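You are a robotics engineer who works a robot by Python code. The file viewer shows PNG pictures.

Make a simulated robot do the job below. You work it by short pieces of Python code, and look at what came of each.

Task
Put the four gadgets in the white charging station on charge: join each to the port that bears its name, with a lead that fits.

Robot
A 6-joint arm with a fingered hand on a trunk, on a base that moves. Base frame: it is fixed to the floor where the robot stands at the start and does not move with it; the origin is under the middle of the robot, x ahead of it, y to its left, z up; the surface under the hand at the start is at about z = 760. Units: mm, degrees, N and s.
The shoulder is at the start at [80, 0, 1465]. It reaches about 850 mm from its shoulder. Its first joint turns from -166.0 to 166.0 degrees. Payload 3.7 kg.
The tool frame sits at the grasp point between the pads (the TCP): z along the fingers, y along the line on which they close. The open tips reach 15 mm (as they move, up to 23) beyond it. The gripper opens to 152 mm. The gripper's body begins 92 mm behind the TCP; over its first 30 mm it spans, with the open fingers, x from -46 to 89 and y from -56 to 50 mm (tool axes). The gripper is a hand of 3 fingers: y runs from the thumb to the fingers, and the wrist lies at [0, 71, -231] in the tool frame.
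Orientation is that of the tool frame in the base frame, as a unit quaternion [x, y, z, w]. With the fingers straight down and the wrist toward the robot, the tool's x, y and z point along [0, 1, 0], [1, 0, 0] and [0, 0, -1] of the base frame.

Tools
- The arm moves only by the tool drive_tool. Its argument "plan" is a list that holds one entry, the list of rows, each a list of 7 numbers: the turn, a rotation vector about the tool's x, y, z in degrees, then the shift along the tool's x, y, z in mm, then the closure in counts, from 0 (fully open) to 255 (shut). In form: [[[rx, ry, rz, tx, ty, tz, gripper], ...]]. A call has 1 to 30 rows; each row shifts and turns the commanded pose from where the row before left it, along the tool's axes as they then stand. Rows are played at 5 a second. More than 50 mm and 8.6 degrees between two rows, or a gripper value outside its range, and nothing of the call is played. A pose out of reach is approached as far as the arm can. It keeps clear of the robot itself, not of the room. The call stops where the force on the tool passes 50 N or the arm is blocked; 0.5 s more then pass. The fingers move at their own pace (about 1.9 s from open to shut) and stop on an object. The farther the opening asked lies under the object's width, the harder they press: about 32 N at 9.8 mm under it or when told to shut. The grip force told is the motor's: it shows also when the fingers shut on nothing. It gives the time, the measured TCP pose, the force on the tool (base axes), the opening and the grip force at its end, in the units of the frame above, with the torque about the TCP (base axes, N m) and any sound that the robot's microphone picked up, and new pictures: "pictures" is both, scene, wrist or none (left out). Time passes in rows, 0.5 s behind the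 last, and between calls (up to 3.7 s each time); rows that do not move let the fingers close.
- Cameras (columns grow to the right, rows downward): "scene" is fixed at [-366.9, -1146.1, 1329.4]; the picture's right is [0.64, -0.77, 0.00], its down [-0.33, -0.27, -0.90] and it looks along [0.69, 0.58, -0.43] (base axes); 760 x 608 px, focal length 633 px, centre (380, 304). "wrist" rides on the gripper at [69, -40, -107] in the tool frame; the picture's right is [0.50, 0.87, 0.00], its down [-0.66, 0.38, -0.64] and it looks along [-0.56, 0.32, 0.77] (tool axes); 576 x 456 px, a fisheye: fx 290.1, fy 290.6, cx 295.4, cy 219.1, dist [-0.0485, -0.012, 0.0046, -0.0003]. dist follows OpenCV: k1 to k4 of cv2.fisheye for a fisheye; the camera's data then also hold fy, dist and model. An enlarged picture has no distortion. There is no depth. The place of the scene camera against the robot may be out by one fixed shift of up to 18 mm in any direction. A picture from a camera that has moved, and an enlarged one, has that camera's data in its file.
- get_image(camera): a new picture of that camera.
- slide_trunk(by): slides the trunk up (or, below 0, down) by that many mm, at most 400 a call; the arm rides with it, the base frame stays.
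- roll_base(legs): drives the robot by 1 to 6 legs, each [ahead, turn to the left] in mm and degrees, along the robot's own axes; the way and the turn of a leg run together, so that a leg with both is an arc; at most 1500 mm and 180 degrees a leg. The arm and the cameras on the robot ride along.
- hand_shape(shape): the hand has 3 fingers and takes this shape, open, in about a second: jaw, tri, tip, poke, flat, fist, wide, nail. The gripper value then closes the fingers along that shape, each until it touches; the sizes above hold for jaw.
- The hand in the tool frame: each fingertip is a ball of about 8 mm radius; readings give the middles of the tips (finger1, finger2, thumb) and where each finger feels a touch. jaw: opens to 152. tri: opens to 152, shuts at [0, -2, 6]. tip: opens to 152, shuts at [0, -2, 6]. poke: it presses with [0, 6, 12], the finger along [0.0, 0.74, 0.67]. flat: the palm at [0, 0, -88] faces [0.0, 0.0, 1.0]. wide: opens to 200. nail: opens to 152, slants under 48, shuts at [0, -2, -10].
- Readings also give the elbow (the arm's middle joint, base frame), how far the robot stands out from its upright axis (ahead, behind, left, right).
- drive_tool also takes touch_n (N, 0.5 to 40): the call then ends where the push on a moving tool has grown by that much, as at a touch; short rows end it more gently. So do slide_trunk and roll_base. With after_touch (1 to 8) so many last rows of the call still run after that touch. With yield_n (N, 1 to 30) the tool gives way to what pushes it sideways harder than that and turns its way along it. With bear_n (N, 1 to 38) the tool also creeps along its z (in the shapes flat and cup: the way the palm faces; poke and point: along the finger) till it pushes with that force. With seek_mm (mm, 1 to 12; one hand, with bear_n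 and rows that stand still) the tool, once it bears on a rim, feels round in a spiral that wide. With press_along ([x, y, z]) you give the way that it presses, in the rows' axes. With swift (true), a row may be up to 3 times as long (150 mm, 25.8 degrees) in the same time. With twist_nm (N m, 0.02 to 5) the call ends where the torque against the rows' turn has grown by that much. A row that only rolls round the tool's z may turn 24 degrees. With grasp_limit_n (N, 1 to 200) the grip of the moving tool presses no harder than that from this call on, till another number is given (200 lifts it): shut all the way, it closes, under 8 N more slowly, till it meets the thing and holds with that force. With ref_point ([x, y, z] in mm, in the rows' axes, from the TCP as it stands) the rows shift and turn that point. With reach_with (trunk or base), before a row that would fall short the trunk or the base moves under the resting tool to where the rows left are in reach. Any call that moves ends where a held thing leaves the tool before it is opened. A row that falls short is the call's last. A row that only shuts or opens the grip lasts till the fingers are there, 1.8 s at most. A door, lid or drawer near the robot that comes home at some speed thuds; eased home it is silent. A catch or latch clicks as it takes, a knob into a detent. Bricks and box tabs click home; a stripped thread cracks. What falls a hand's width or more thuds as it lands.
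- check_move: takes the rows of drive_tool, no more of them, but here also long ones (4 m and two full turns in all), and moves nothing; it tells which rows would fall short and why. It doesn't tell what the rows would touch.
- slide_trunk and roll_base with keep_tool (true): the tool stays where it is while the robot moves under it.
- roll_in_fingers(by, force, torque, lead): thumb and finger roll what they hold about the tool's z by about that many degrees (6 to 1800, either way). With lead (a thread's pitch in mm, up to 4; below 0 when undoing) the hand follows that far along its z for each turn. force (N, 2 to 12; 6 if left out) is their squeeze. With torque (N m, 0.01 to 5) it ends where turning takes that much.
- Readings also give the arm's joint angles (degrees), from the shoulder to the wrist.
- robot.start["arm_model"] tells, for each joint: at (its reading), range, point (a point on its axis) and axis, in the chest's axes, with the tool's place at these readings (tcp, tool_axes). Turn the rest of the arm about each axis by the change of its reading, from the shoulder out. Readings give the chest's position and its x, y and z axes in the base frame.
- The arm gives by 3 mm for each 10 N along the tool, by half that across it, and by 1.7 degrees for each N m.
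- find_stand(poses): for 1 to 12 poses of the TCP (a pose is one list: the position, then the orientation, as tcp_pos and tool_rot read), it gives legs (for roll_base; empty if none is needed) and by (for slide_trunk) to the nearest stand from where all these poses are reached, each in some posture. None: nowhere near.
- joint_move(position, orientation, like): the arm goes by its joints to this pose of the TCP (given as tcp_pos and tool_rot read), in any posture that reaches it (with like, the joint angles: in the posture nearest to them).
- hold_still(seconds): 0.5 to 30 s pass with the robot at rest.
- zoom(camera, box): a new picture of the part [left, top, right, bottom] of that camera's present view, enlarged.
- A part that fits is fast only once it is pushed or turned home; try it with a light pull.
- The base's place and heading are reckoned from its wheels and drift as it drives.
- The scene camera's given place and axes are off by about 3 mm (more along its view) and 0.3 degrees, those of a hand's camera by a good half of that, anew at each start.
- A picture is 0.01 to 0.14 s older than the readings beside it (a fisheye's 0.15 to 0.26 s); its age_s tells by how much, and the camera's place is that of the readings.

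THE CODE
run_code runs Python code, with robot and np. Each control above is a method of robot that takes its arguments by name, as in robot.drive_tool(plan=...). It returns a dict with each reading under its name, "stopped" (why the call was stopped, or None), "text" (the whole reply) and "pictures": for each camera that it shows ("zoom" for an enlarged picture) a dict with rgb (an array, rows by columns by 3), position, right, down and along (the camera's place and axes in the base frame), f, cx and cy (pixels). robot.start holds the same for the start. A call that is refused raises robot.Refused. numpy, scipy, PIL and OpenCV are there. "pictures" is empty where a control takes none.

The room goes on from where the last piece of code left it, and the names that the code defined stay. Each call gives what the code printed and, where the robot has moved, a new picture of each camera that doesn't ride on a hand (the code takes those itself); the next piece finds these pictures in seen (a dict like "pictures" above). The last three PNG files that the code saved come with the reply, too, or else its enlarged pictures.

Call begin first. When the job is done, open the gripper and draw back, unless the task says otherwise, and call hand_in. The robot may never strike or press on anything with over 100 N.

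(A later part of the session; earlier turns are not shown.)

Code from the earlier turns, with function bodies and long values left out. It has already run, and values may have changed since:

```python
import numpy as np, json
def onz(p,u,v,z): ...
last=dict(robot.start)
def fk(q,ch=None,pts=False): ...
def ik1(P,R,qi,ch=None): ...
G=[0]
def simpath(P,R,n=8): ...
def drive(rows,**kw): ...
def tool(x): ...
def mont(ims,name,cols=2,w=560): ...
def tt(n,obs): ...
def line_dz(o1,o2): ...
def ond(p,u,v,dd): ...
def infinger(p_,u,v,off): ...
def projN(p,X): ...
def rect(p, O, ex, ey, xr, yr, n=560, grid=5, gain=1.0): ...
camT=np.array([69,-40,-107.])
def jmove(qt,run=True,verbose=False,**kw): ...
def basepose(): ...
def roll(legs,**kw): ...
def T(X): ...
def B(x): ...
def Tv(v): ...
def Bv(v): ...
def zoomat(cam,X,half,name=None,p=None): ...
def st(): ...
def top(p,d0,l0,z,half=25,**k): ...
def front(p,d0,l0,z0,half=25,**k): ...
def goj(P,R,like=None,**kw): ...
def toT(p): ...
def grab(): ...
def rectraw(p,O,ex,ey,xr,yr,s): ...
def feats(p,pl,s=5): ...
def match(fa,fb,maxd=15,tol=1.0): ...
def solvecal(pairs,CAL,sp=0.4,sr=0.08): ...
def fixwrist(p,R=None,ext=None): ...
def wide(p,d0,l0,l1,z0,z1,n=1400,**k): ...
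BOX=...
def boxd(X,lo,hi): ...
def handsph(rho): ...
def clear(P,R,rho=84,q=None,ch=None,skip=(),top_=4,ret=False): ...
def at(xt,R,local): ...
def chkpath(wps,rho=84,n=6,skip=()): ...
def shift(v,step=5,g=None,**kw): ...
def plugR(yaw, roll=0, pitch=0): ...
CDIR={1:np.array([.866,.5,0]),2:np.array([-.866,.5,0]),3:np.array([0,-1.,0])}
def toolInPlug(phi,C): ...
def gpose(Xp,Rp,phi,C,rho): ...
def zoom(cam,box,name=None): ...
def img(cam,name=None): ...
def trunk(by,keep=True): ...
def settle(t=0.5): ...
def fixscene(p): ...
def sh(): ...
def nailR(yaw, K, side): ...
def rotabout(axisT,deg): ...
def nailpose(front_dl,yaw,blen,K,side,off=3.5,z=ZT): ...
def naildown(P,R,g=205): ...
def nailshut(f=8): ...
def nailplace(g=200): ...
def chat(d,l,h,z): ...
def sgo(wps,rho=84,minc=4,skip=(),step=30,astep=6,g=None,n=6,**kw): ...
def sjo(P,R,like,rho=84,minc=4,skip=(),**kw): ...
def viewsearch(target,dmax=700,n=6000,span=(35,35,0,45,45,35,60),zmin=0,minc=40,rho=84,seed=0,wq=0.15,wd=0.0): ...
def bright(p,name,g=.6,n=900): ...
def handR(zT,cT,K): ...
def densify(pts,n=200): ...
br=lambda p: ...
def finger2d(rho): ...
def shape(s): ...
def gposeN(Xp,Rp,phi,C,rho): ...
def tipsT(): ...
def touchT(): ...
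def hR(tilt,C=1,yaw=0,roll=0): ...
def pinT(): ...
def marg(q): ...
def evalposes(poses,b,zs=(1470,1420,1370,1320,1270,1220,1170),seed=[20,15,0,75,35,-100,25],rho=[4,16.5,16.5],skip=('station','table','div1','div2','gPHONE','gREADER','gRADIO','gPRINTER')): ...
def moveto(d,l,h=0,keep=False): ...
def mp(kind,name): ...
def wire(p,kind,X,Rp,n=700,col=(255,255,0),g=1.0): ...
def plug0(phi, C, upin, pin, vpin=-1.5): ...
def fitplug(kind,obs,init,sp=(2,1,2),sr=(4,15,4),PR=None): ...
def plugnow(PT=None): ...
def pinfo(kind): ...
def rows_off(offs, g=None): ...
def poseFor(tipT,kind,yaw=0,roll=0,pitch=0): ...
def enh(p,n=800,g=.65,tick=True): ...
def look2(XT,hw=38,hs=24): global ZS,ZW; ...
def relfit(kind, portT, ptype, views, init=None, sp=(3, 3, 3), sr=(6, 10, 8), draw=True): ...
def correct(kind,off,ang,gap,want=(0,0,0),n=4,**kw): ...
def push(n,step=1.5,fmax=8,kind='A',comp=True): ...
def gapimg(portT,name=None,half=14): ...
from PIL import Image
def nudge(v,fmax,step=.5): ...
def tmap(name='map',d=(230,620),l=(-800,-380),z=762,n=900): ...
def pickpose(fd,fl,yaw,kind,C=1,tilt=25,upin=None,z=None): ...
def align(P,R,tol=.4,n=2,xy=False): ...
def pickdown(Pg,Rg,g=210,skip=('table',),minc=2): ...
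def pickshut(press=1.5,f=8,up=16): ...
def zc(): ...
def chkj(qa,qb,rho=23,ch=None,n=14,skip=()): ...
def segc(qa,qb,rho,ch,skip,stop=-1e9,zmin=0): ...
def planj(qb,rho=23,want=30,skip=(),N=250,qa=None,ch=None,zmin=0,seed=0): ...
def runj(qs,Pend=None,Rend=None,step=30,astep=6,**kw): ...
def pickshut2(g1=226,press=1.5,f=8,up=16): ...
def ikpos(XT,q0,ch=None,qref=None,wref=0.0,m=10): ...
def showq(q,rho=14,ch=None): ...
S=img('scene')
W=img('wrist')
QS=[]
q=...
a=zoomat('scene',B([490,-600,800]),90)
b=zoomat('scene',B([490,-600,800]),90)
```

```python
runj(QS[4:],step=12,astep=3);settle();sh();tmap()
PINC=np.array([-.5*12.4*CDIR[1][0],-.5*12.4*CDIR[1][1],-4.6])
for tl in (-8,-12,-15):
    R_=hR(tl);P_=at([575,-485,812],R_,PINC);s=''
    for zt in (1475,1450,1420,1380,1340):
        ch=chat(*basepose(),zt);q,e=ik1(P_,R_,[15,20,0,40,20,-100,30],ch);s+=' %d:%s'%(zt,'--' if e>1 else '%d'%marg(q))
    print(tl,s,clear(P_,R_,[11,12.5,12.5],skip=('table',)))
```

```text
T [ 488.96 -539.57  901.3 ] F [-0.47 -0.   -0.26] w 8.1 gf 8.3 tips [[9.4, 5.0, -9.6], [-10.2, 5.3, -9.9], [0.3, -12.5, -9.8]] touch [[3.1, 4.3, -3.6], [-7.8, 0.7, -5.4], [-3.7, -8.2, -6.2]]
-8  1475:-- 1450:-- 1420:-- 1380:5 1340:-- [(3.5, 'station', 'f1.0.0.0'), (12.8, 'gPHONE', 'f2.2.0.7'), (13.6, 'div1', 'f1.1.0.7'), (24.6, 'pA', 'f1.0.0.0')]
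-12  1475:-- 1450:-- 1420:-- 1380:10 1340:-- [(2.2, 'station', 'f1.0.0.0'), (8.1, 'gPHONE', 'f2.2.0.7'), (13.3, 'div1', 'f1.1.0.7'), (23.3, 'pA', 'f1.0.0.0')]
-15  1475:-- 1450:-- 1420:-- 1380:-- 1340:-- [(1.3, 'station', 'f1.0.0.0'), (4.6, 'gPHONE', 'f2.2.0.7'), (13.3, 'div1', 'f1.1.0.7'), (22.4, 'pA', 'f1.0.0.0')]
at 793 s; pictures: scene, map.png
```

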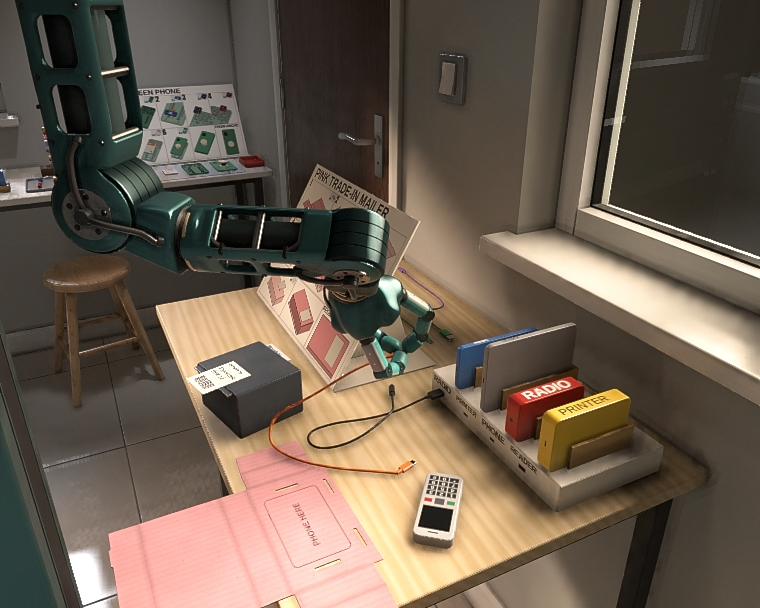

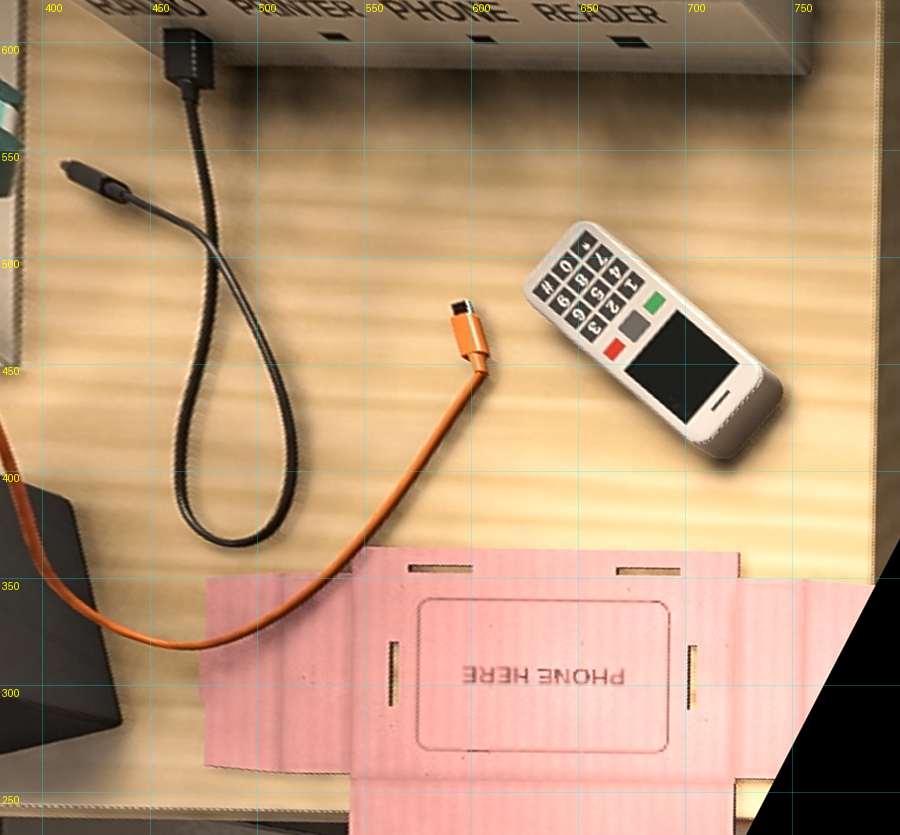

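```python
R_=hR(-10);P_=at([552,-485,826],R_,PINC)
ch=chat(*basepose(),1400)
for zt in (1400,1390,1385,1380,1370):
    ch=chat(*basepose(),zt);print(zt,[ (lambda a:(round(marg(a[0])),round(a[1])))(ik1(at(x,R_,PINC),R_,[15,20,0,40,20,-100,30],ch)) for x in([552,-485,826],[565,-485,813],[586,-485,822])])
```

```text
1400 [(3, 0), (11, 0), (11, 3)]
1390 [(0, 0), (7, 0), (13, 0)]
1385 [(0, 3), (5, 0), (10, 0)]
1380 [(0, 7), (4, 0), (8, 0)]
1370 [(0, 15), (1, 0), (4, 0)]
at 793 s; pictures: none, as the robot has not moved
```

```python
trunk(1395-zc());st()
R_=hR(-3);P_=at([558,-485,822],R_,PINC)
sgo([(at([530,-505,860],hR(15),PINC),hR(15)),(P_,R_)],rho=[11,12.5,12.5],step=12,astep=3);settle();st();sh()
look2([568,-485,816],40,20)
```

```text
trunk None 1394.4
T [ 487.71 -540.68  901.6 ] zdir [ 0.55  0.07 -0.83] ydir [ 0.26 -0.96  0.09] F [-0.92  0.35  0.1 ] w 8.0 gf 7.6 q [36.6, -7.4, 0.0, 115.5, 49.0, -113.4, 43.3]
worst ((9.6, 'gPHONE', 'f1.1.0.7'), array([ 550.56, -495.  ,  837.12])) ikerr 5.1 q [   9.71   25.74    0.     59.47   32.15 -112.43   56.95]
Traceback (most recent call last):
  File "code144", line 3, in <module>
    sgo([(at([530,-505,860],hR(15),PINC),hR(15)),(P_,R_)],rho=[11,12.5,12.5],step=12,astep=3);settle();st();sh()
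    ~~~^^^^^^^^^^^^^^^^^^^^^^^^^^^^^^^^^^^^^^^^^^^^^^^^^^^^^^^^^^^^^^^^^^^^^^^^^^^^^^^^^^^^^^
  File "code58", line 4, in sgo
    if c<minc or e>2: raise RuntimeError('path not ok')
                      ^^^^^^^^^^^^^^^^^^^^^^^^^^^^^^^^^
RuntimeError: path not ok
at 795 s; pictures: scene
```

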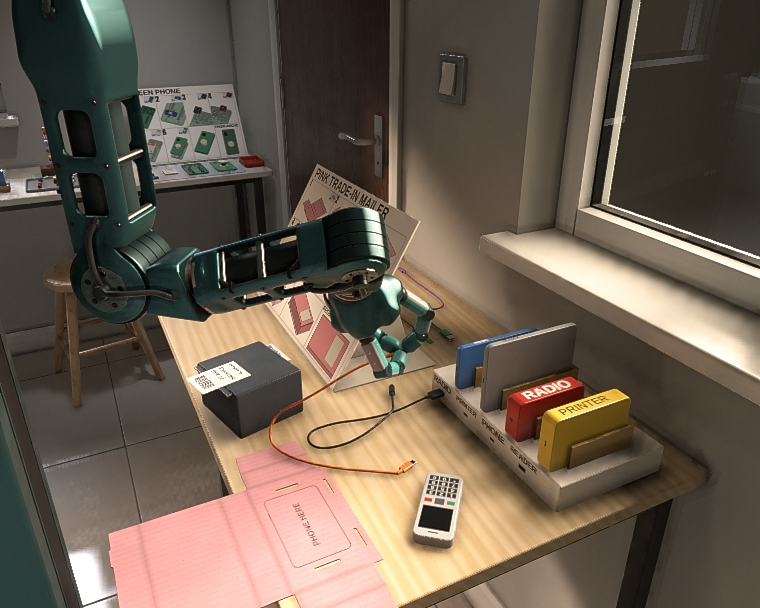

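```python
sgo([(at([530,-490,835],hR(18),PINC),hR(18)),(P_,R_)],rho=[11,12.5,12.5],step=12,astep=3);settle();st();sh()
look2([568,-485,816],40,20)
```

```text
worst ((16.7, 'gPHONE', 'f1.1.1.0'), array([ 550.63, -487.5 ,  824.81])) ikerr 0.0 q [   9.71   25.74    0.     59.47   32.15 -112.43   56.95]
T [ 565.85 -485.09  815.9 ] zdir [-0.05  0.   -1.  ] ydir [ 0.5  -0.87 -0.03] F [0.94 0.09 0.1 ] w 8.3 gf 7.4 q [9.7, 26.3, 0.0, 58.1, 32.2, -111.7, 56.7]
T [ 565.85 -485.09  815.9 ] F [-0.36  0.39 -0.23] w 8.3 gf 7.4 tips [[9.2, 5.2, -11.4], [-9.7, 6.2, -11.2], [0.3, -12.5, -9.8]] touch [[3.2, 3.9, -2.9], [-8.0, 0.8, -5.6], [-4.0, -7.4, -5.1]]
at 799 s; pictures: scene, zw.png, zs.png
```

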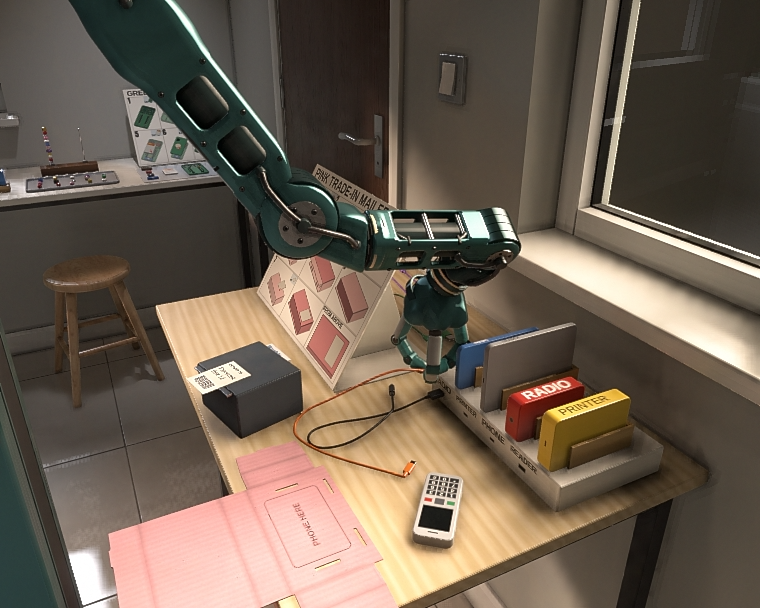

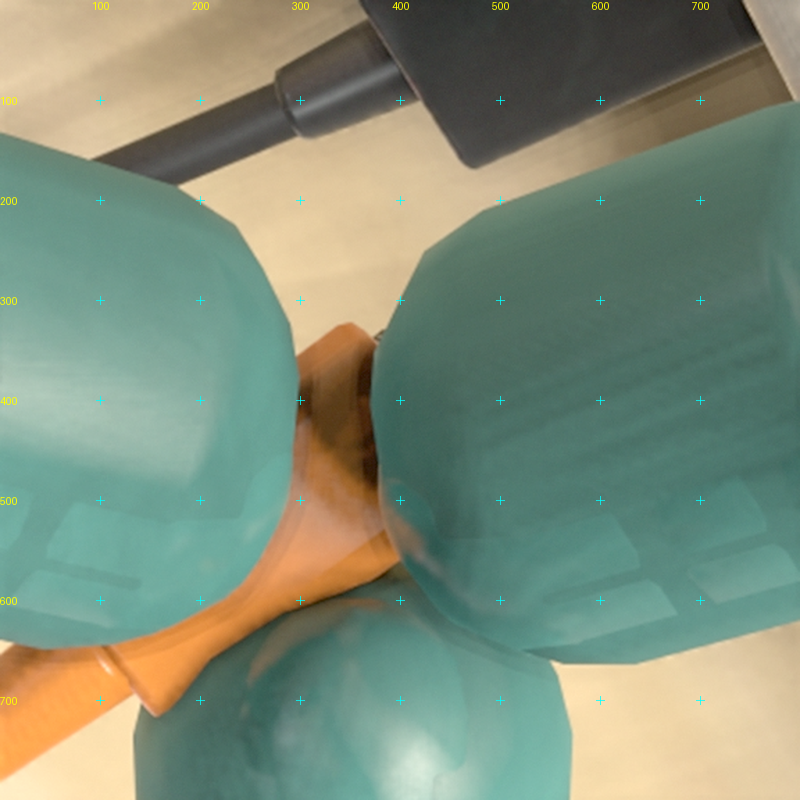

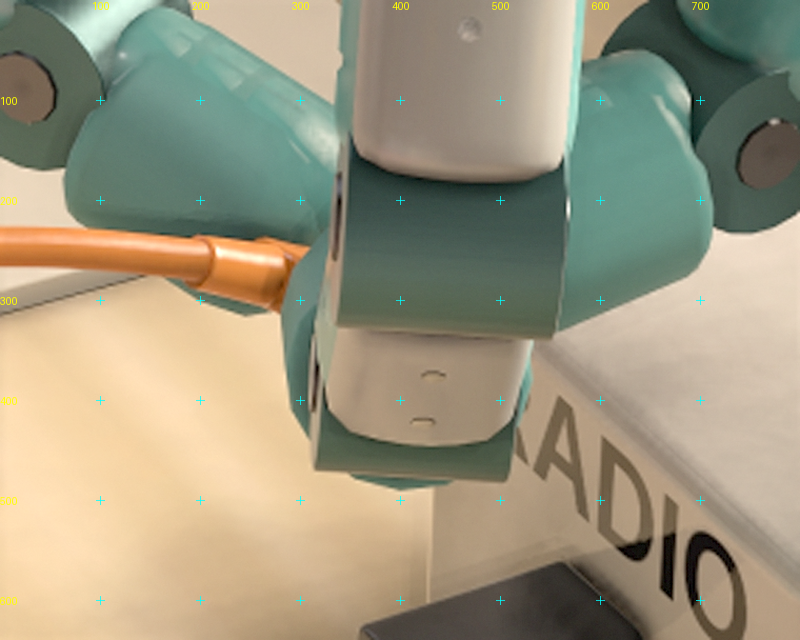

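```python
PLG=fitplug('C',[(ZW,ZW['rgb'].shape[1]/800,{'bf_tl':(352,338),'br_tr':(157,712)})],plug0(21,1,-13,PINC,-.5),sp=(2,1,1),sr=(4,5,4))
pinfo('C');wire(ZW,'C',*plugnow()).save('m.png');print(tipsT())
R_=hR(-7);Xt,Rt=PLG;nose=Xt+Rt@mp('C','tip_bc')
for x in ([593,-485,808],[585,-485,799]):
    P_=at(x,R_,nose);q,e=ik1(P_,R_,last['joint angles']);print(T(P_),q,e,clear(P_,R_,[11,12.5,12.5],q))
```

```text
fit [-3.84  1.67 -0.53 -1.52 -0.16  0.08] res 0.19682486771543495 phi 20.84360795514511
tip [ 574.29 -483.42  814.41] yaw,pitch,roll [  0.01 -23.77  -1.29]
[[ 576.99 -485.05  826.75]
 [ 561.1  -495.33  827.32]
 [ 560.4  -474.13  826.03]]
[ 585.27 -486.65  811.19] [   9.18   36.88    0.     36.95   30.47 -105.74   53.42] 1.7392433347236479e-13 [(8.3, 'station', 'f1.0.0.0'), (8.8, 'gPHONE', 'f2.0.0.7'), (12.0, 'div1', 'f1.1.0.3'), (30.0, 'pA', 'f1.0.0.0')]
[ 577.27 -486.65  802.19] [   9.33   35.42    0.     37.66   30.29 -105.16   52.9 ] 6.078350963731464e-13 [(-0.7, 'station', 'f1.0.0.0'), (9.2, 'gPHONE', 'palm'), (11.7, 'div1', 'f1.1.0.7'), (20.3, 'pA', 'f1.0.0.0')]
at 799 s; pictures: m.png
```

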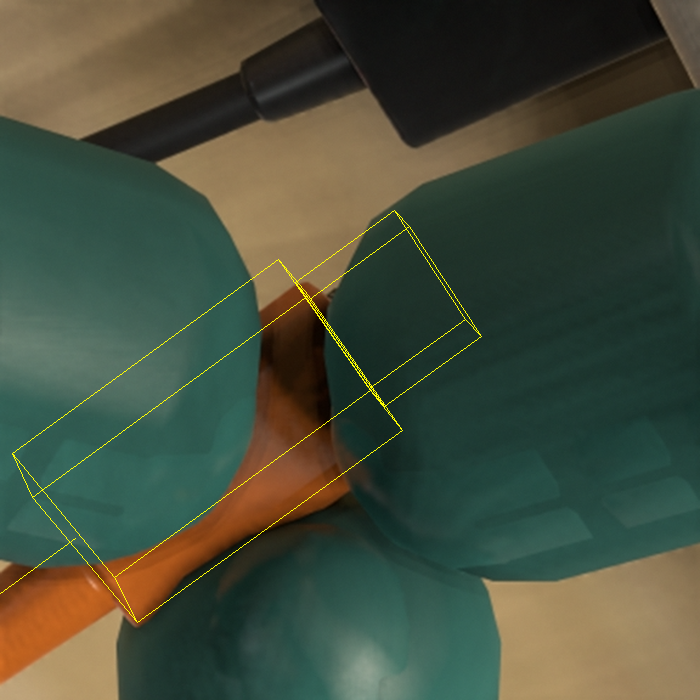

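```python
P_=at([594,-484,811],R_,nose)
sgo([(P_,R_)],rho=[11,12.5,12.5],step=8,astep=2);settle();st()
shift([0,0,-12],step=.8,touch_n=1.0);settle();sh();print('nose',T(tool(nose)),tipsT(),touchT())
ZN=T(tool(nose))[2];look2([590,-485,806],40,20)
```

```text
worst ((8.3, 'gPHONE', 'f2.0.0.7'), array([ 586.27, -485.65,  814.19])) ikerr 0.0 q [   9.05   36.7     0.     38.     30.67 -106.42   54.01]
T [ 586.93 -486.21  814.9 ] zdir [-0.12 -0.   -0.99] ydir [ 0.5  -0.86 -0.06] F [-0.74 -0.55 -0.3 ] w 7.9 gf 7.7 q [8.8, 36.9, 0.0, 37.6, 30.5, -106.2, 54.0]
STOP: stopped in row 13: the force on the tool changed by as much as was asked; the commanded pose now lies on the row's line, as far along as the tool got []
T [ 585.97 -485.76  806.4 ] F [ 0.21 -0.22  0.9 ] w 7.9 gf 7.4 tips [[8.9, 5.2, -9.7], [-10.1, 5.9, -9.8], [0.3, -12.5, -9.8]] touch [[4.0, 3.7, -2.7], [-7.7, 1.0, -5.8], [-4.1, -8.2, -5.0]]
nose [ 593.69 -484.09  803.22] [[ 597.36 -485.75  814.8 ]
 [ 581.42 -495.91  816.85]
 [ 581.15 -474.78  816.82]] [array([ 591.57, -486.94,  808.45]), array([ 580.55, -490.48,  812.91]), array([ 578.95, -480.72,  812.27])]
at 805 s; pictures: scene, zw.png, zs.png
```

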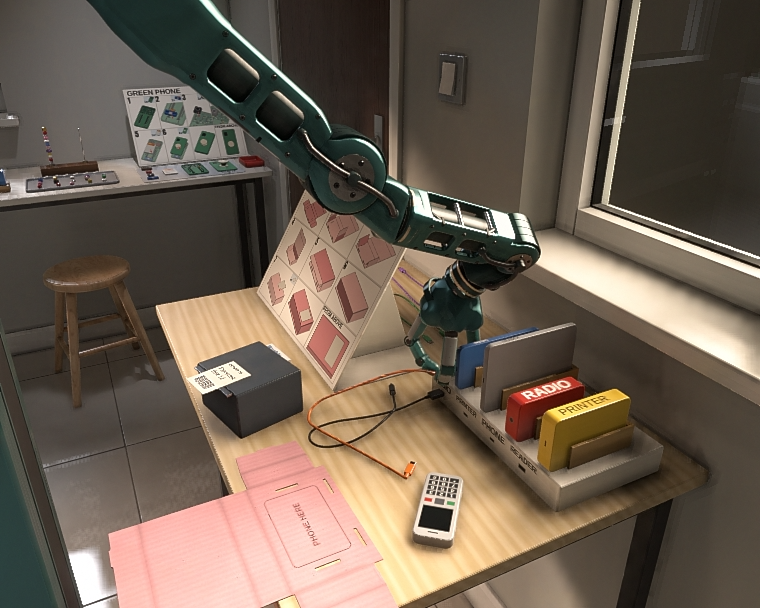

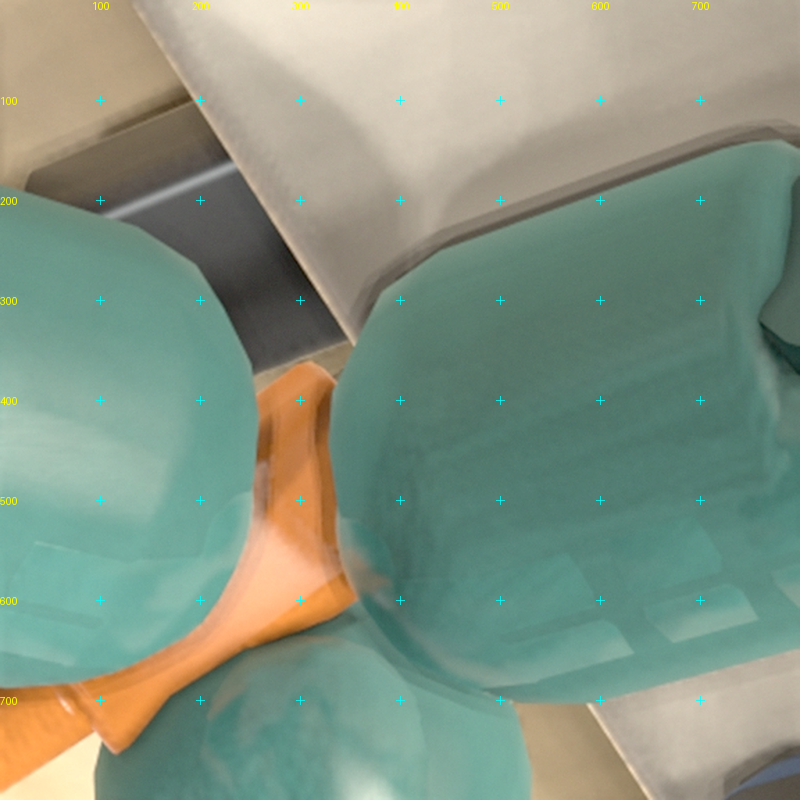

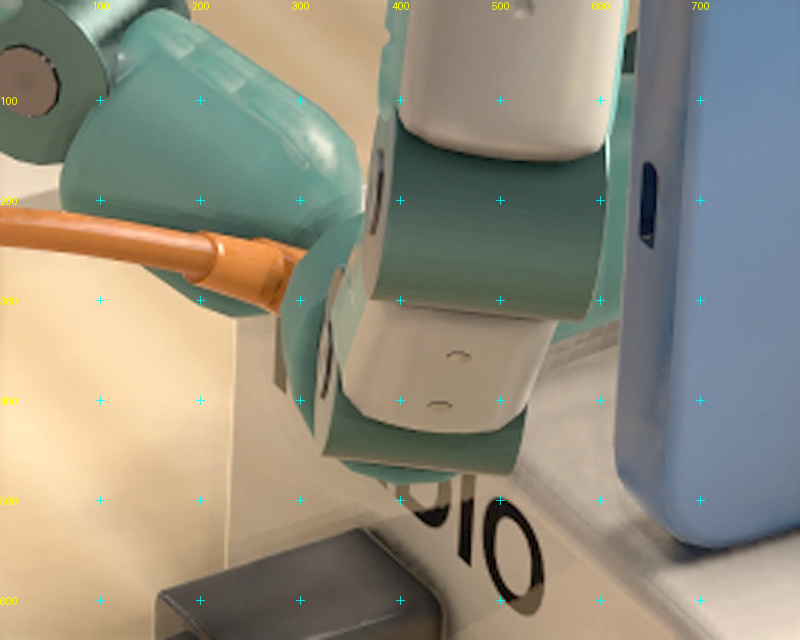

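```python
shift([0,0,1.5],step=1);shift([-7,0,0],step=1.5);settle();print('nose',T(tool(nose)))
shift([0,0,-8],step=.6,touch_n=2);settle();sh();print('nose',T(tool(nose)),tipsT()[0],touchT())
a=zoomat('wrist',B([588,-485,804]),40)
for i in range(4):
    nudge([1.2,0,0],5)
b=zoomat('wrist',B([588,-485,804]),40);mont([enh(a),enh(b)],'m',w=600);print('nose',T(tool(nose)))
```

```text
nose [ 587.88 -482.63  803.89]
STOP: stopped in row 7: the force on the tool changed by as much as was asked; the commanded pose now lies on the row's line, as far along as the tool got []
T [ 578.44 -484.84  805.5 ] F [-0.33  0.18  0.84] w 7.8 gf 7.3 tips [[8.6, 5.4, -9.8], [-10.1, 5.9, -9.8], [0.3, -12.5, -9.8]] touch [[2.8, 4.0, -3.1], [-8.1, 1.3, -5.5], [-4.8, -8.6, -3.3]]
nose [ 586.16 -483.18  802.29] [ 589.72 -485.14  813.98] [array([ 583.22, -486.88,  808.04]), array([ 572.82, -490.01,  811.76]), array([ 570.44, -479.81,  809.79])]
[ 580.07 -485.54  805.5 ] F [-2.48 -0.11  1.16] w 7.8 gf 11.4 [array([ 584.48, -486.93,  807.28]), array([ 574.86, -490.01,  811.81]), array([ 572.6 , -480.66,  811.54])] None [] []
[ 580.17 -485.28  805.6 ] F [-3.05 -1.02  1.33] w 7.9 gf 11.1 [array([ 584.27, -487.49,  808.43]), array([ 574.5 , -489.69,  812.27]), array([ 573.9 , -479.91,  811.29])] None [] []
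[ 581.5  -484.58  804.2 ] F [-2.89  0.09  1.56] w 7.9 gf 10.2 [array([ 584.46, -486.24,  807.97]), array([ 575.42, -488.03,  812.02]), array([ 574.32, -479.99,  810.21])] None [] []
[ 582.31 -485.42  805.3 ] F [-3.52  0.31  0.96] w 7.9 gf 10.2 [array([ 584.61, -486.28,  810.26]), array([ 575.9 , -488.94,  812.96]), array([ 575.33, -479.92,  811.58])] None [] []
nose [ 590.03 -483.76  802.09]
at 817 s; pictures: scene, m.png
```

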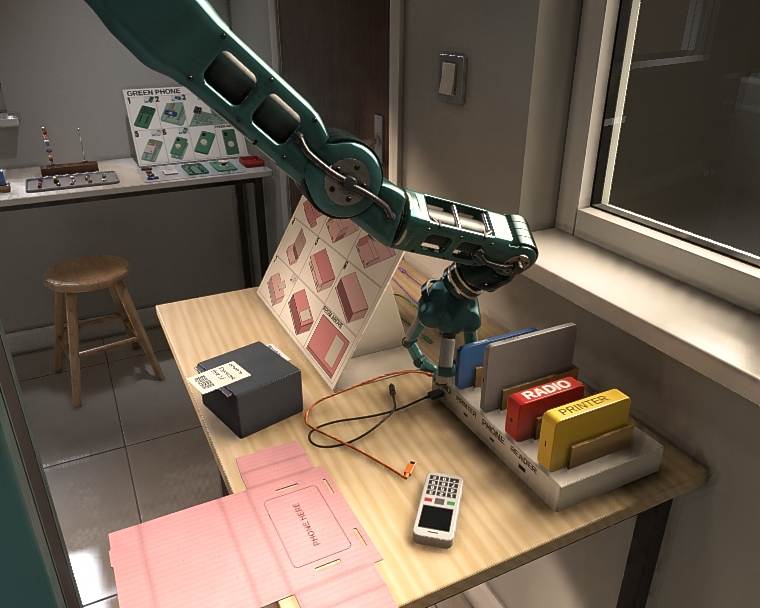

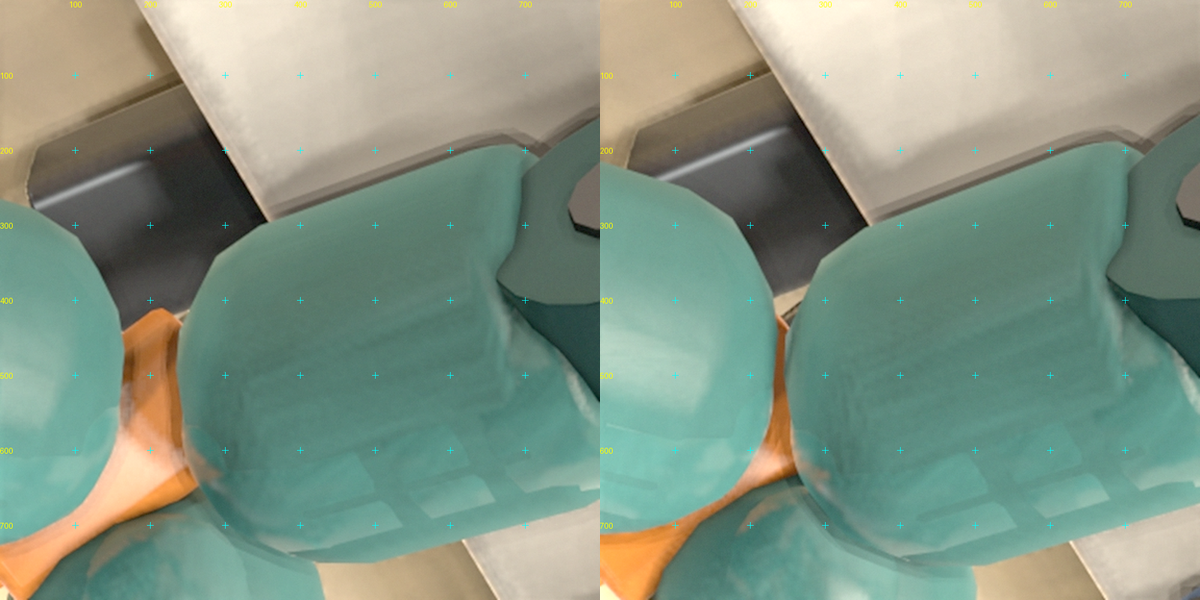

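```python
shift([-8,0,1],step=1.5);settle();sh()
R_=hR(20);sgo([(at([545,-490,830],hR(5),PINC),hR(5)),(at([520,-520,815],R_,PINC),R_)],rho=[11,12.5,12.5],step=12,astep=3);settle();sh()
look2(T(tool(PINC)),50,20)
```

```text
T [ 576.15 -486.08  806.2 ] F [-0.23 -0.06 -0.02] w 8.1 gf 10.7 tips [[7.5, 3.3, -11.8], [-10.7, 7.1, -11.1], [0.0, -11.9, -10.5]] touch [[0.7, 2.6, -4.9], [-8.5, -0.1, -7.6], [-4.6, -7.6, -5.1]]
worst ((2.1, 'gPHONE', 'f1.1.1.0'), array([ 539.49, -505.  ,  819.38])) ikerr 0.0 q [  19.46    3.8     0.     90.62   32.36 -106.38   40.9 ]
Traceback (most recent call last):
  File "code149", line 2, in <module>
    R_=hR(20);sgo([(at([545,-490,830],hR(5),PINC),hR(5)),(at([520,-520,815],R_,PINC),R_)],rho=[11,12.5,12.5],step=12,astep=3);settle();sh()
              ~~~^^^^^^^^^^^^^^^^^^^^^^^^^^^^^^^^^^^^^^^^^^^^^^^^^^^^^^^^^^^^^^^^^^^^^^^^^^^^^^^^^^^^^^^^^^^^^^^^^^^^^^^^^^^^
  File "code58", line 4, in sgo
    if c<minc or e>2: raise RuntimeError('path not ok')
                      ^^^^^^^^^^^^^^^^^^^^^^^^^^^^^^^^^
RuntimeError: path not ok
at 820 s; pictures: scene
```

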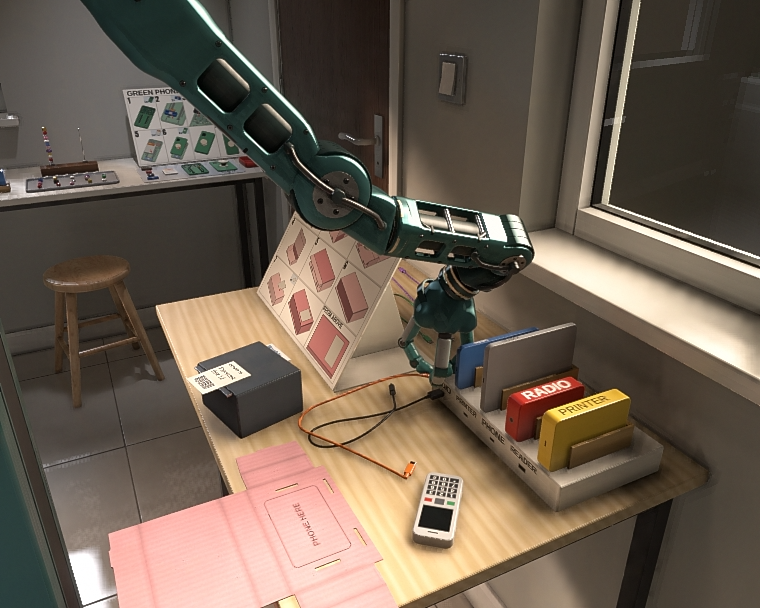

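```python
R_=hR(20);sgo([(at([540,-487,825],hR(5),PINC),hR(5)),(at([510,-495,820],R_,PINC),R_),(at([505,-550,800],R_,PINC),R_)],rho=[11,12.5,12.5],step=12,astep=3);settle();sh()
look2(T(tool(PINC)),50,20)
```

```text
worst ((7.7, 'station', 'f1.0.0.3'), array([ 571.22, -486.24,  808.66])) ikerr 0.0 q [  25.46    3.55    0.     87.65   30.64 -106.77   33.83]
T [ 510.76 -548.69  798.  ] F [ 0.27  0.02 -0.21] w 7.7 gf 7.3 tips [[6.1, 4.0, -11.5], [-10.7, 7.1, -11.1], [0.0, -11.9, -10.5]] touch [[1.7, 1.8, -5.7], [-6.3, 1.0, -6.1], [-4.5, -7.5, -4.4]]
at 824 s; pictures: scene, zw.png, zs.png
```

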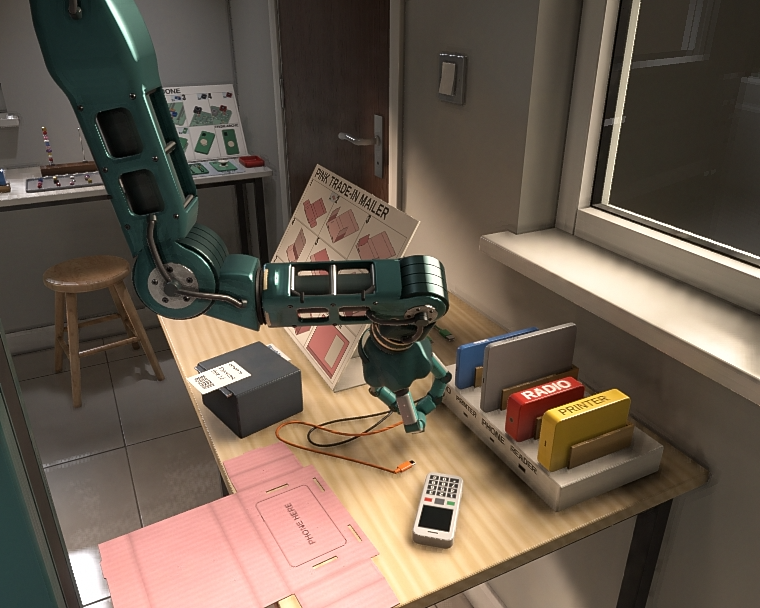

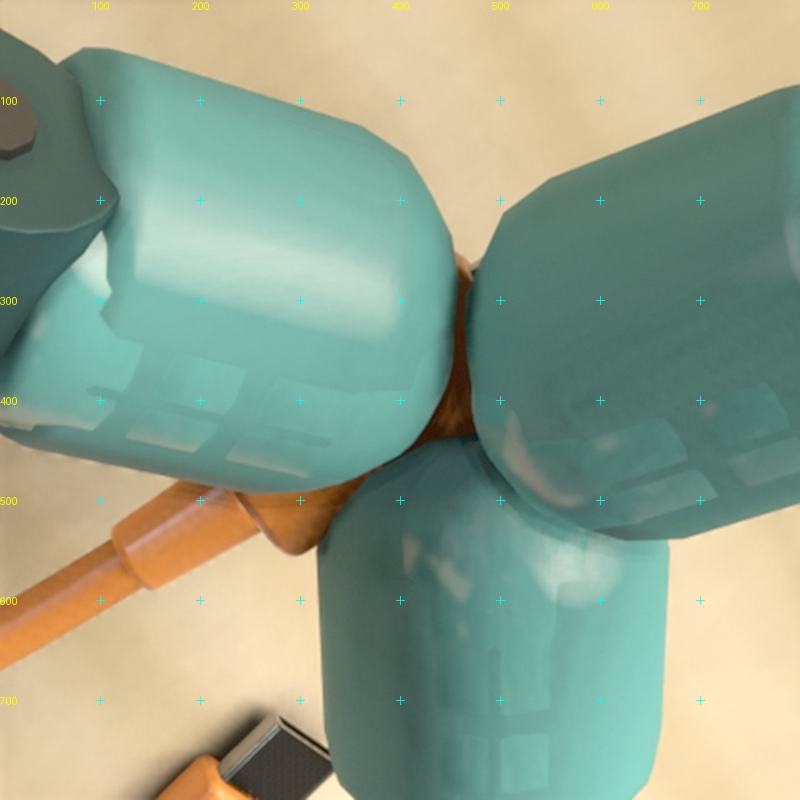

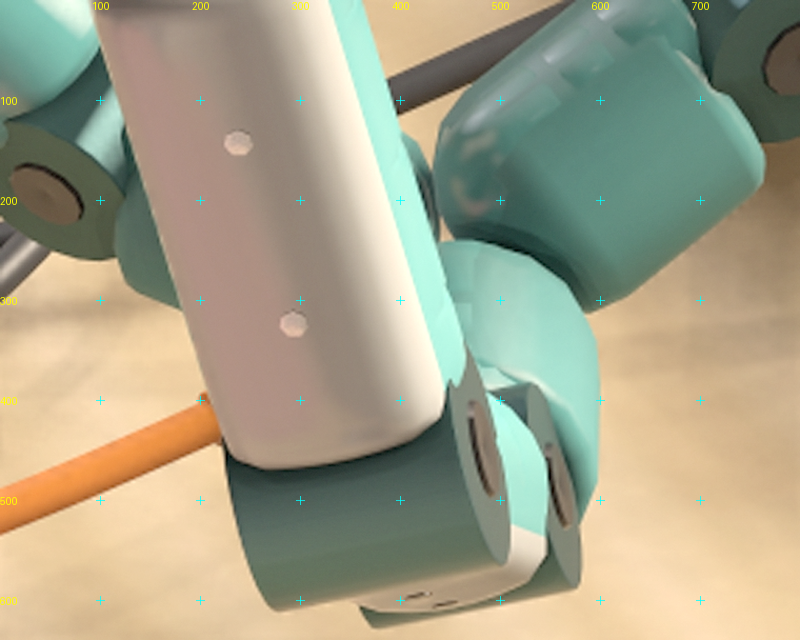

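```python
tmap('map',d=(60,620),l=(-900,-380));z=zoomat('scene',B([340,-500,765]),70);enh(z).save('z.png')
S0=robot.start['pictures']['scene'];Image.fromarray(S0['rgb']).save('s0.png')
```

```text
at 824 s; pictures: map.png, z.png, s0.png
```

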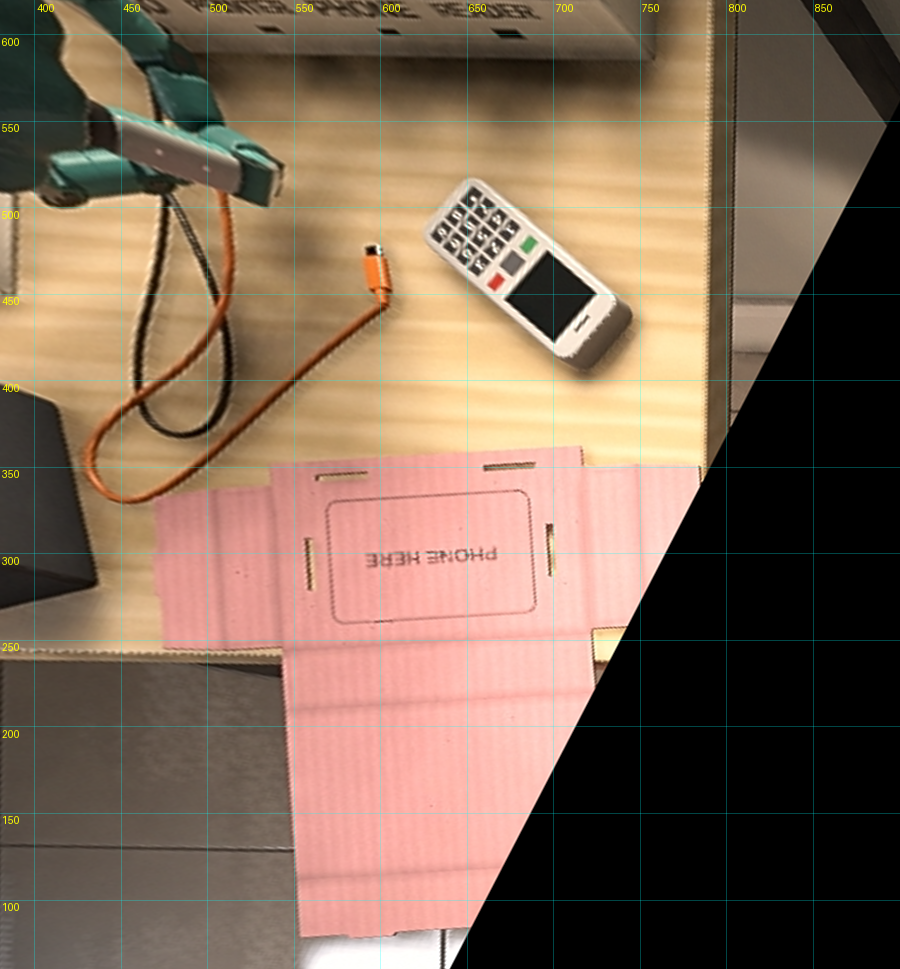

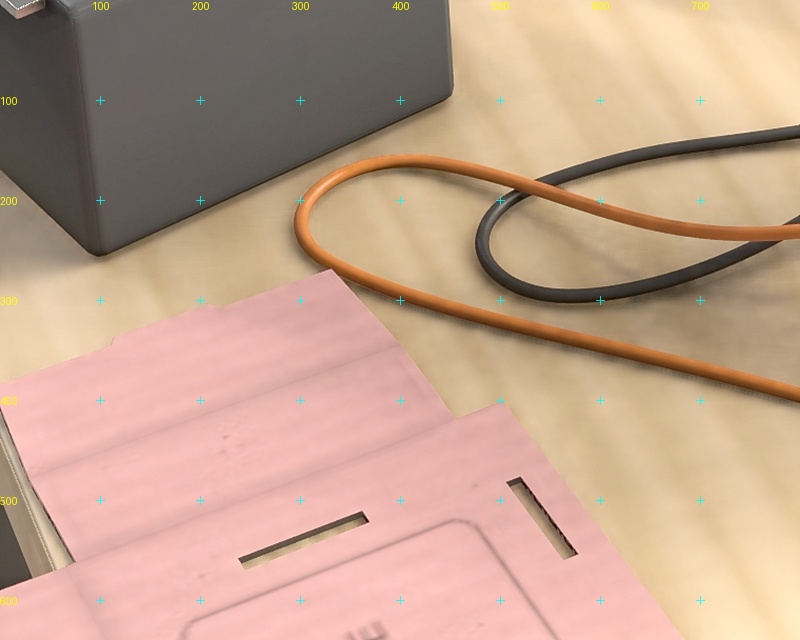

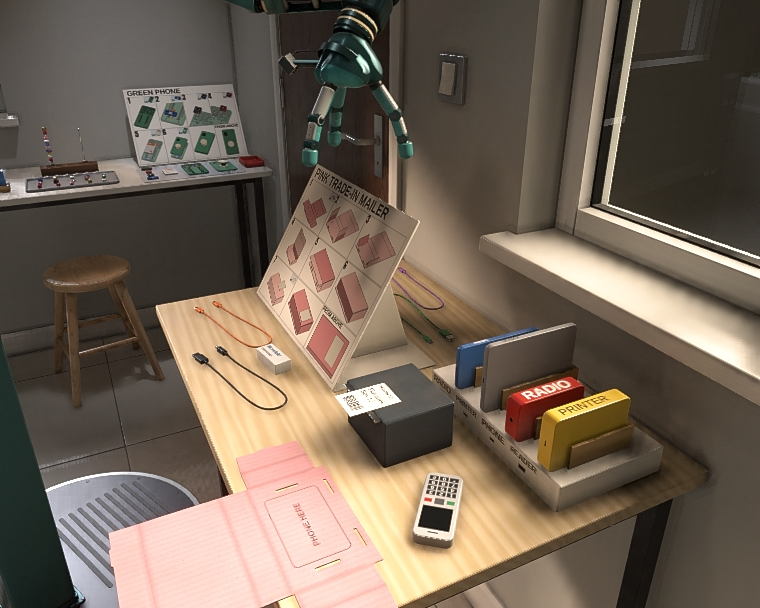

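```python
R_=hR(20,yaw=-5);P1=at([532,-550,790],R_,PINC);P2=at([532,-550,772],R_,PINC)
sgo([(P1,R_),(P2,R_)],rho=[11,12.5,12.5],step=8,astep=2,skip=('table',))
shift([0,0,-12],step=1,touch_n=1.2);settle();sh()
G[0]=212;drive([[0,0,0,0,0,0,212]]*4,grasp_limit_n=5);settle()
a=zoomat('wrist',tool([0,0,-5]),70)
shift([-8,0,45],step=10,touch_n=3);settle();st()
W=img('wrist');mont([enh(a),W],'m',w=600);tmap()
```

```text
worst ((13.5, 'station', 'f1.1.0.3'), array([ 539.37, -550.64,  769.8 ])) ikerr 0.0 q [ 23.32   7.69   0.    76.24  31.43 -96.87  36.25]
heard thud
STOP: stopped in row 9: the force on the tool changed by as much as was asked; the commanded pose now lies on the row's line, as far along as the tool got []
T [ 539.36 -550.73  762.1 ] F [-0.07 -0.28  0.92] w 7.7 gf 4.0 tips [[6.1, 4.0, -11.5], [-10.7, 7.1, -11.1], [0.3, -12.1, -9.7]] touch [None, [-8.5, -0.5, -6.1], [-3.6, -8.2, -4.5]]
T [ 530.04 -550.94  806.9 ] zdir [ 0.34 -0.03 -0.94] ydir [ 0.39 -0.9   0.17] F [-0.64 -0.28  0.1 ] w 25.6 gf 0.0 q [24.1, 5.1, 0.0, 87.7, 32.4, -104.6, 40.3]
at 834 s; pictures: scene, m.png, map.png
```

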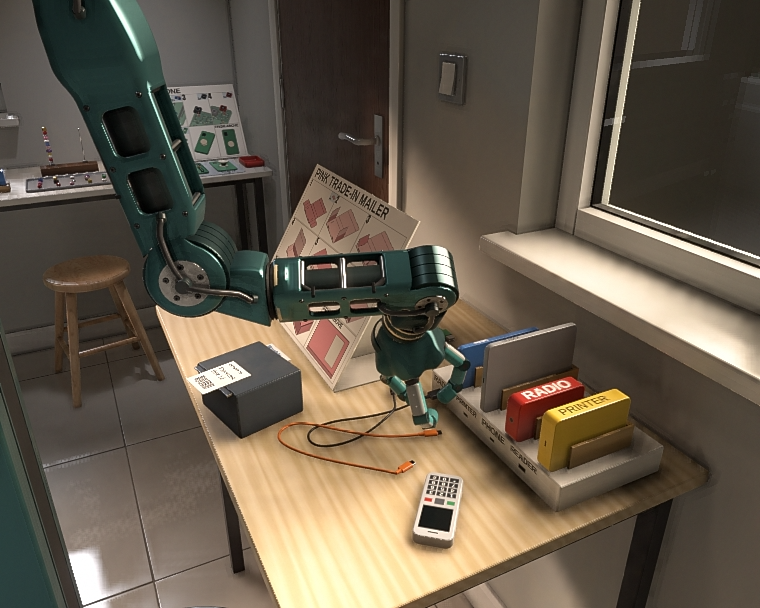

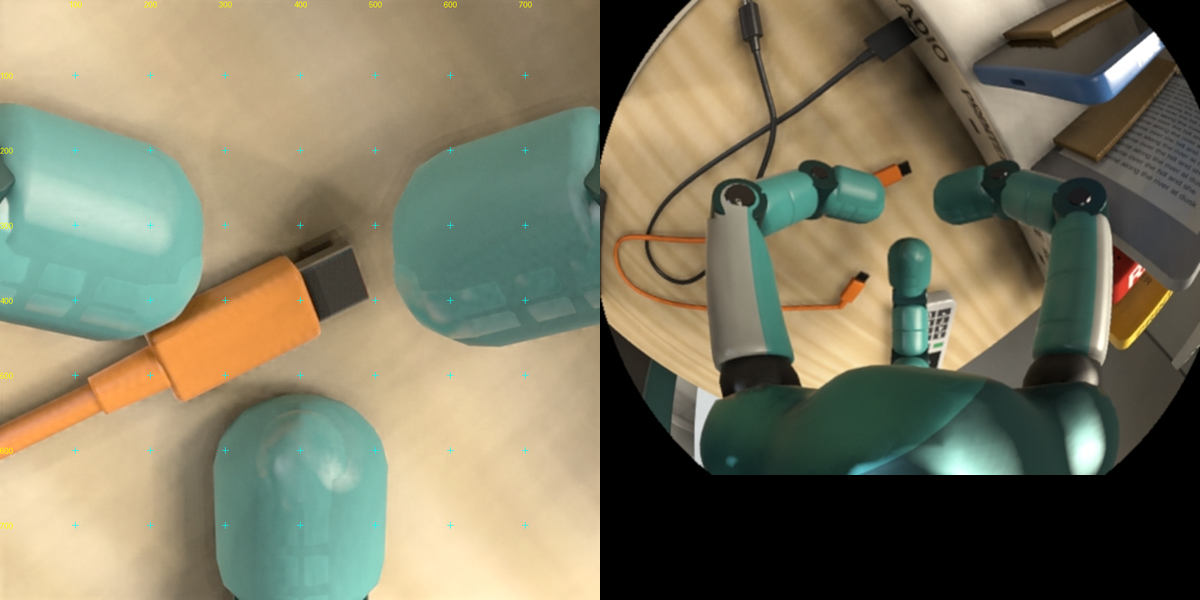

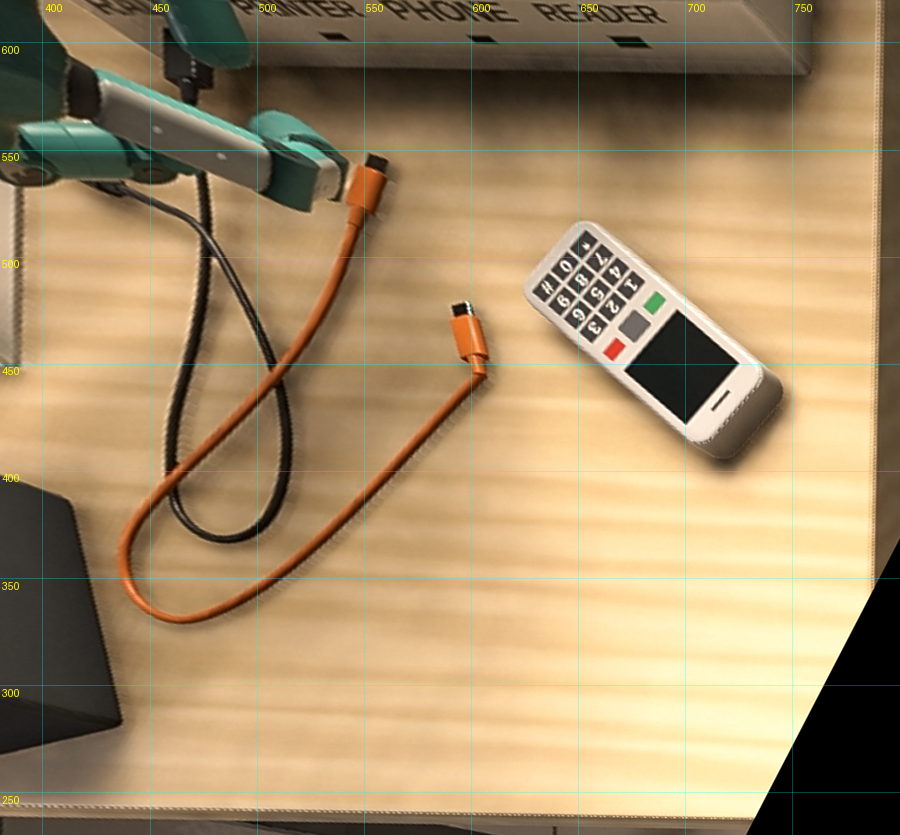

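```python
S=img('scene');z=zoom('scene',[0,380,285,608]);enh(z).save('z.png')
print(basepose(),last['stands out'],last['trunk travel left (down, up)'])
for tl,p in ((10,[330,-640,900]),(0,[250,-680,900]),(-10,[220,-720,880])):
  for yw in (0,-40,-80):
    R_=hR(tl,1,yaw=yw);s=''
    for zt in (1475,1395):
        q,e=ik1(B(p),R_,last['joint angles'],chat(*basepose(),zt));s+=' %s %d'%(np.round(q),e)
    print(tl,yw,p,s)
```

```text
(np.float64(99.0298311861195), np.float64(-477.06498274163386), np.float64(0.30000000000000426)) [490.0, 268.0, 304.0, 304.0] [-755.0, 85.0]
10 0 [330, -640, 900]  [  55.  -11.    0.  100.   11. -115.    6.] 62 [  51.  -20.    0.  118.   14. -115.   13.] 115
10 -40 [330, -640, 900]  [  61.  -12.    0.  108.   30. -115.   45.] 13 [  54.  -17.    0.  124.   32. -115.   57.] 59
10 -80 [330, -640, 900]  [ 62. -18.   0. 114.  36. -95.  79.] 0 [  62.  -16.    0.  130.   38. -110.   90.] 0
0 0 [250, -680, 900]  [  71.   -8.    0.   94.   -7. -115.  -13.] 81 [  74.  -19.    0.  115.   -9. -115.  -18.] 137
0 -40 [250, -680, 900]  [  73.   -9.    0.   97.   18. -115.   33.] 68 [  67.  -18.    0.  117.   21. -115.   43.] 121
0 -80 [250, -680, 900]  [  85.   -9.    0.  105.   36. -115.   66.] 11 [  78.  -13.    0.  121.   38. -115.   79.] 58
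-10 0 [220, -720, 880]  [  72.    7.    0.   70.  -17. -115.  -11.] 67 [  77.   -7.    0.   98.  -21. -115.  -22.] 131
-10 -40 [220, -720, 880]  [  79.   19.    0.   51.    9. -115.   26.] 67 [  75.    3.    0.   82.   12. -115.   33.] 142
-10 -80 [220, -720, 880]  [  89.    5.    0.   80.   32. -115.   62.] 31 [  84.   -1.    0.   98.   36. -115.   75.] 89
at 834 s; pictures: z.png
```

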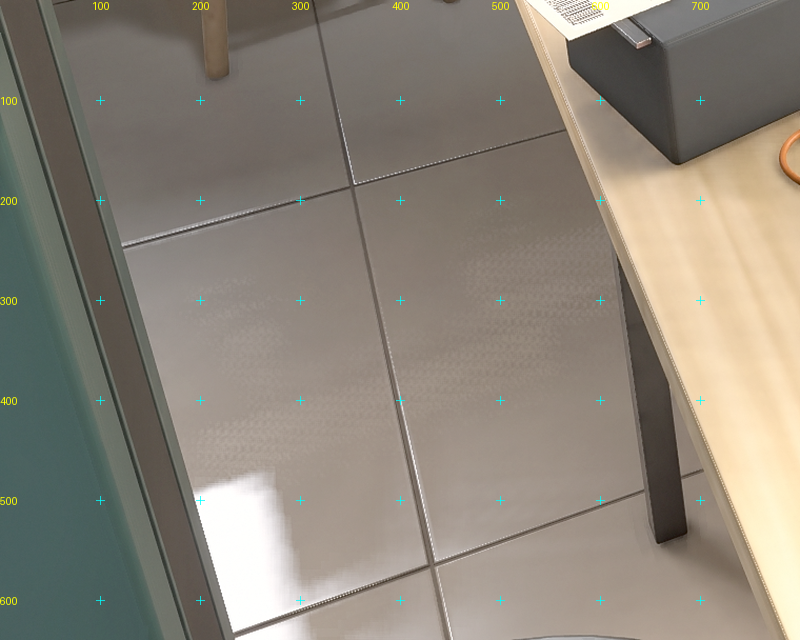

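```python
BOXM=BOX.pop('mailer')
trunk(80,keep=False)
R_=hR(15,1,yaw=-100);P_=B([170,-720,900]);q,e=ik1(P_,R_,[80,-10,0,110,36,-105,80]);print(q,e);showq(q,23)
P,R=fk(q);print('cam',T(P+R@camT),Tv(R@np.array([-.56,.32,.77])))
qs,c=planj(q,23,want=40)
```

```text
trunk None 1474.6
[ 107.69  -13.76    0.    110.73   34.09 -106.24   55.26] 3.645407011586203e-11
[ 108.  -14.    0.  111.   34. -106.   55.] T [ 170. -720.  900.] z [-0.04 -0.25 -0.97] c1 [-0.17 -0.95  0.26] [(144.6, 'table', 'f3.0.1.0')]
cam [ 236.23 -742.55 1013.64] [-0.53  0.21 -0.83]
plan clear 40.1 [array([  52.,   -8.,    0.,   98.,   22., -111.,   57.]), array([ 108.,  -14.,    0.,  111.,   34., -106.,   55.])] [array([ 321.43, -635.08,  855.6 ]), array([ 170., -720.,  900.])]
at 835 s; pictures: scene
```

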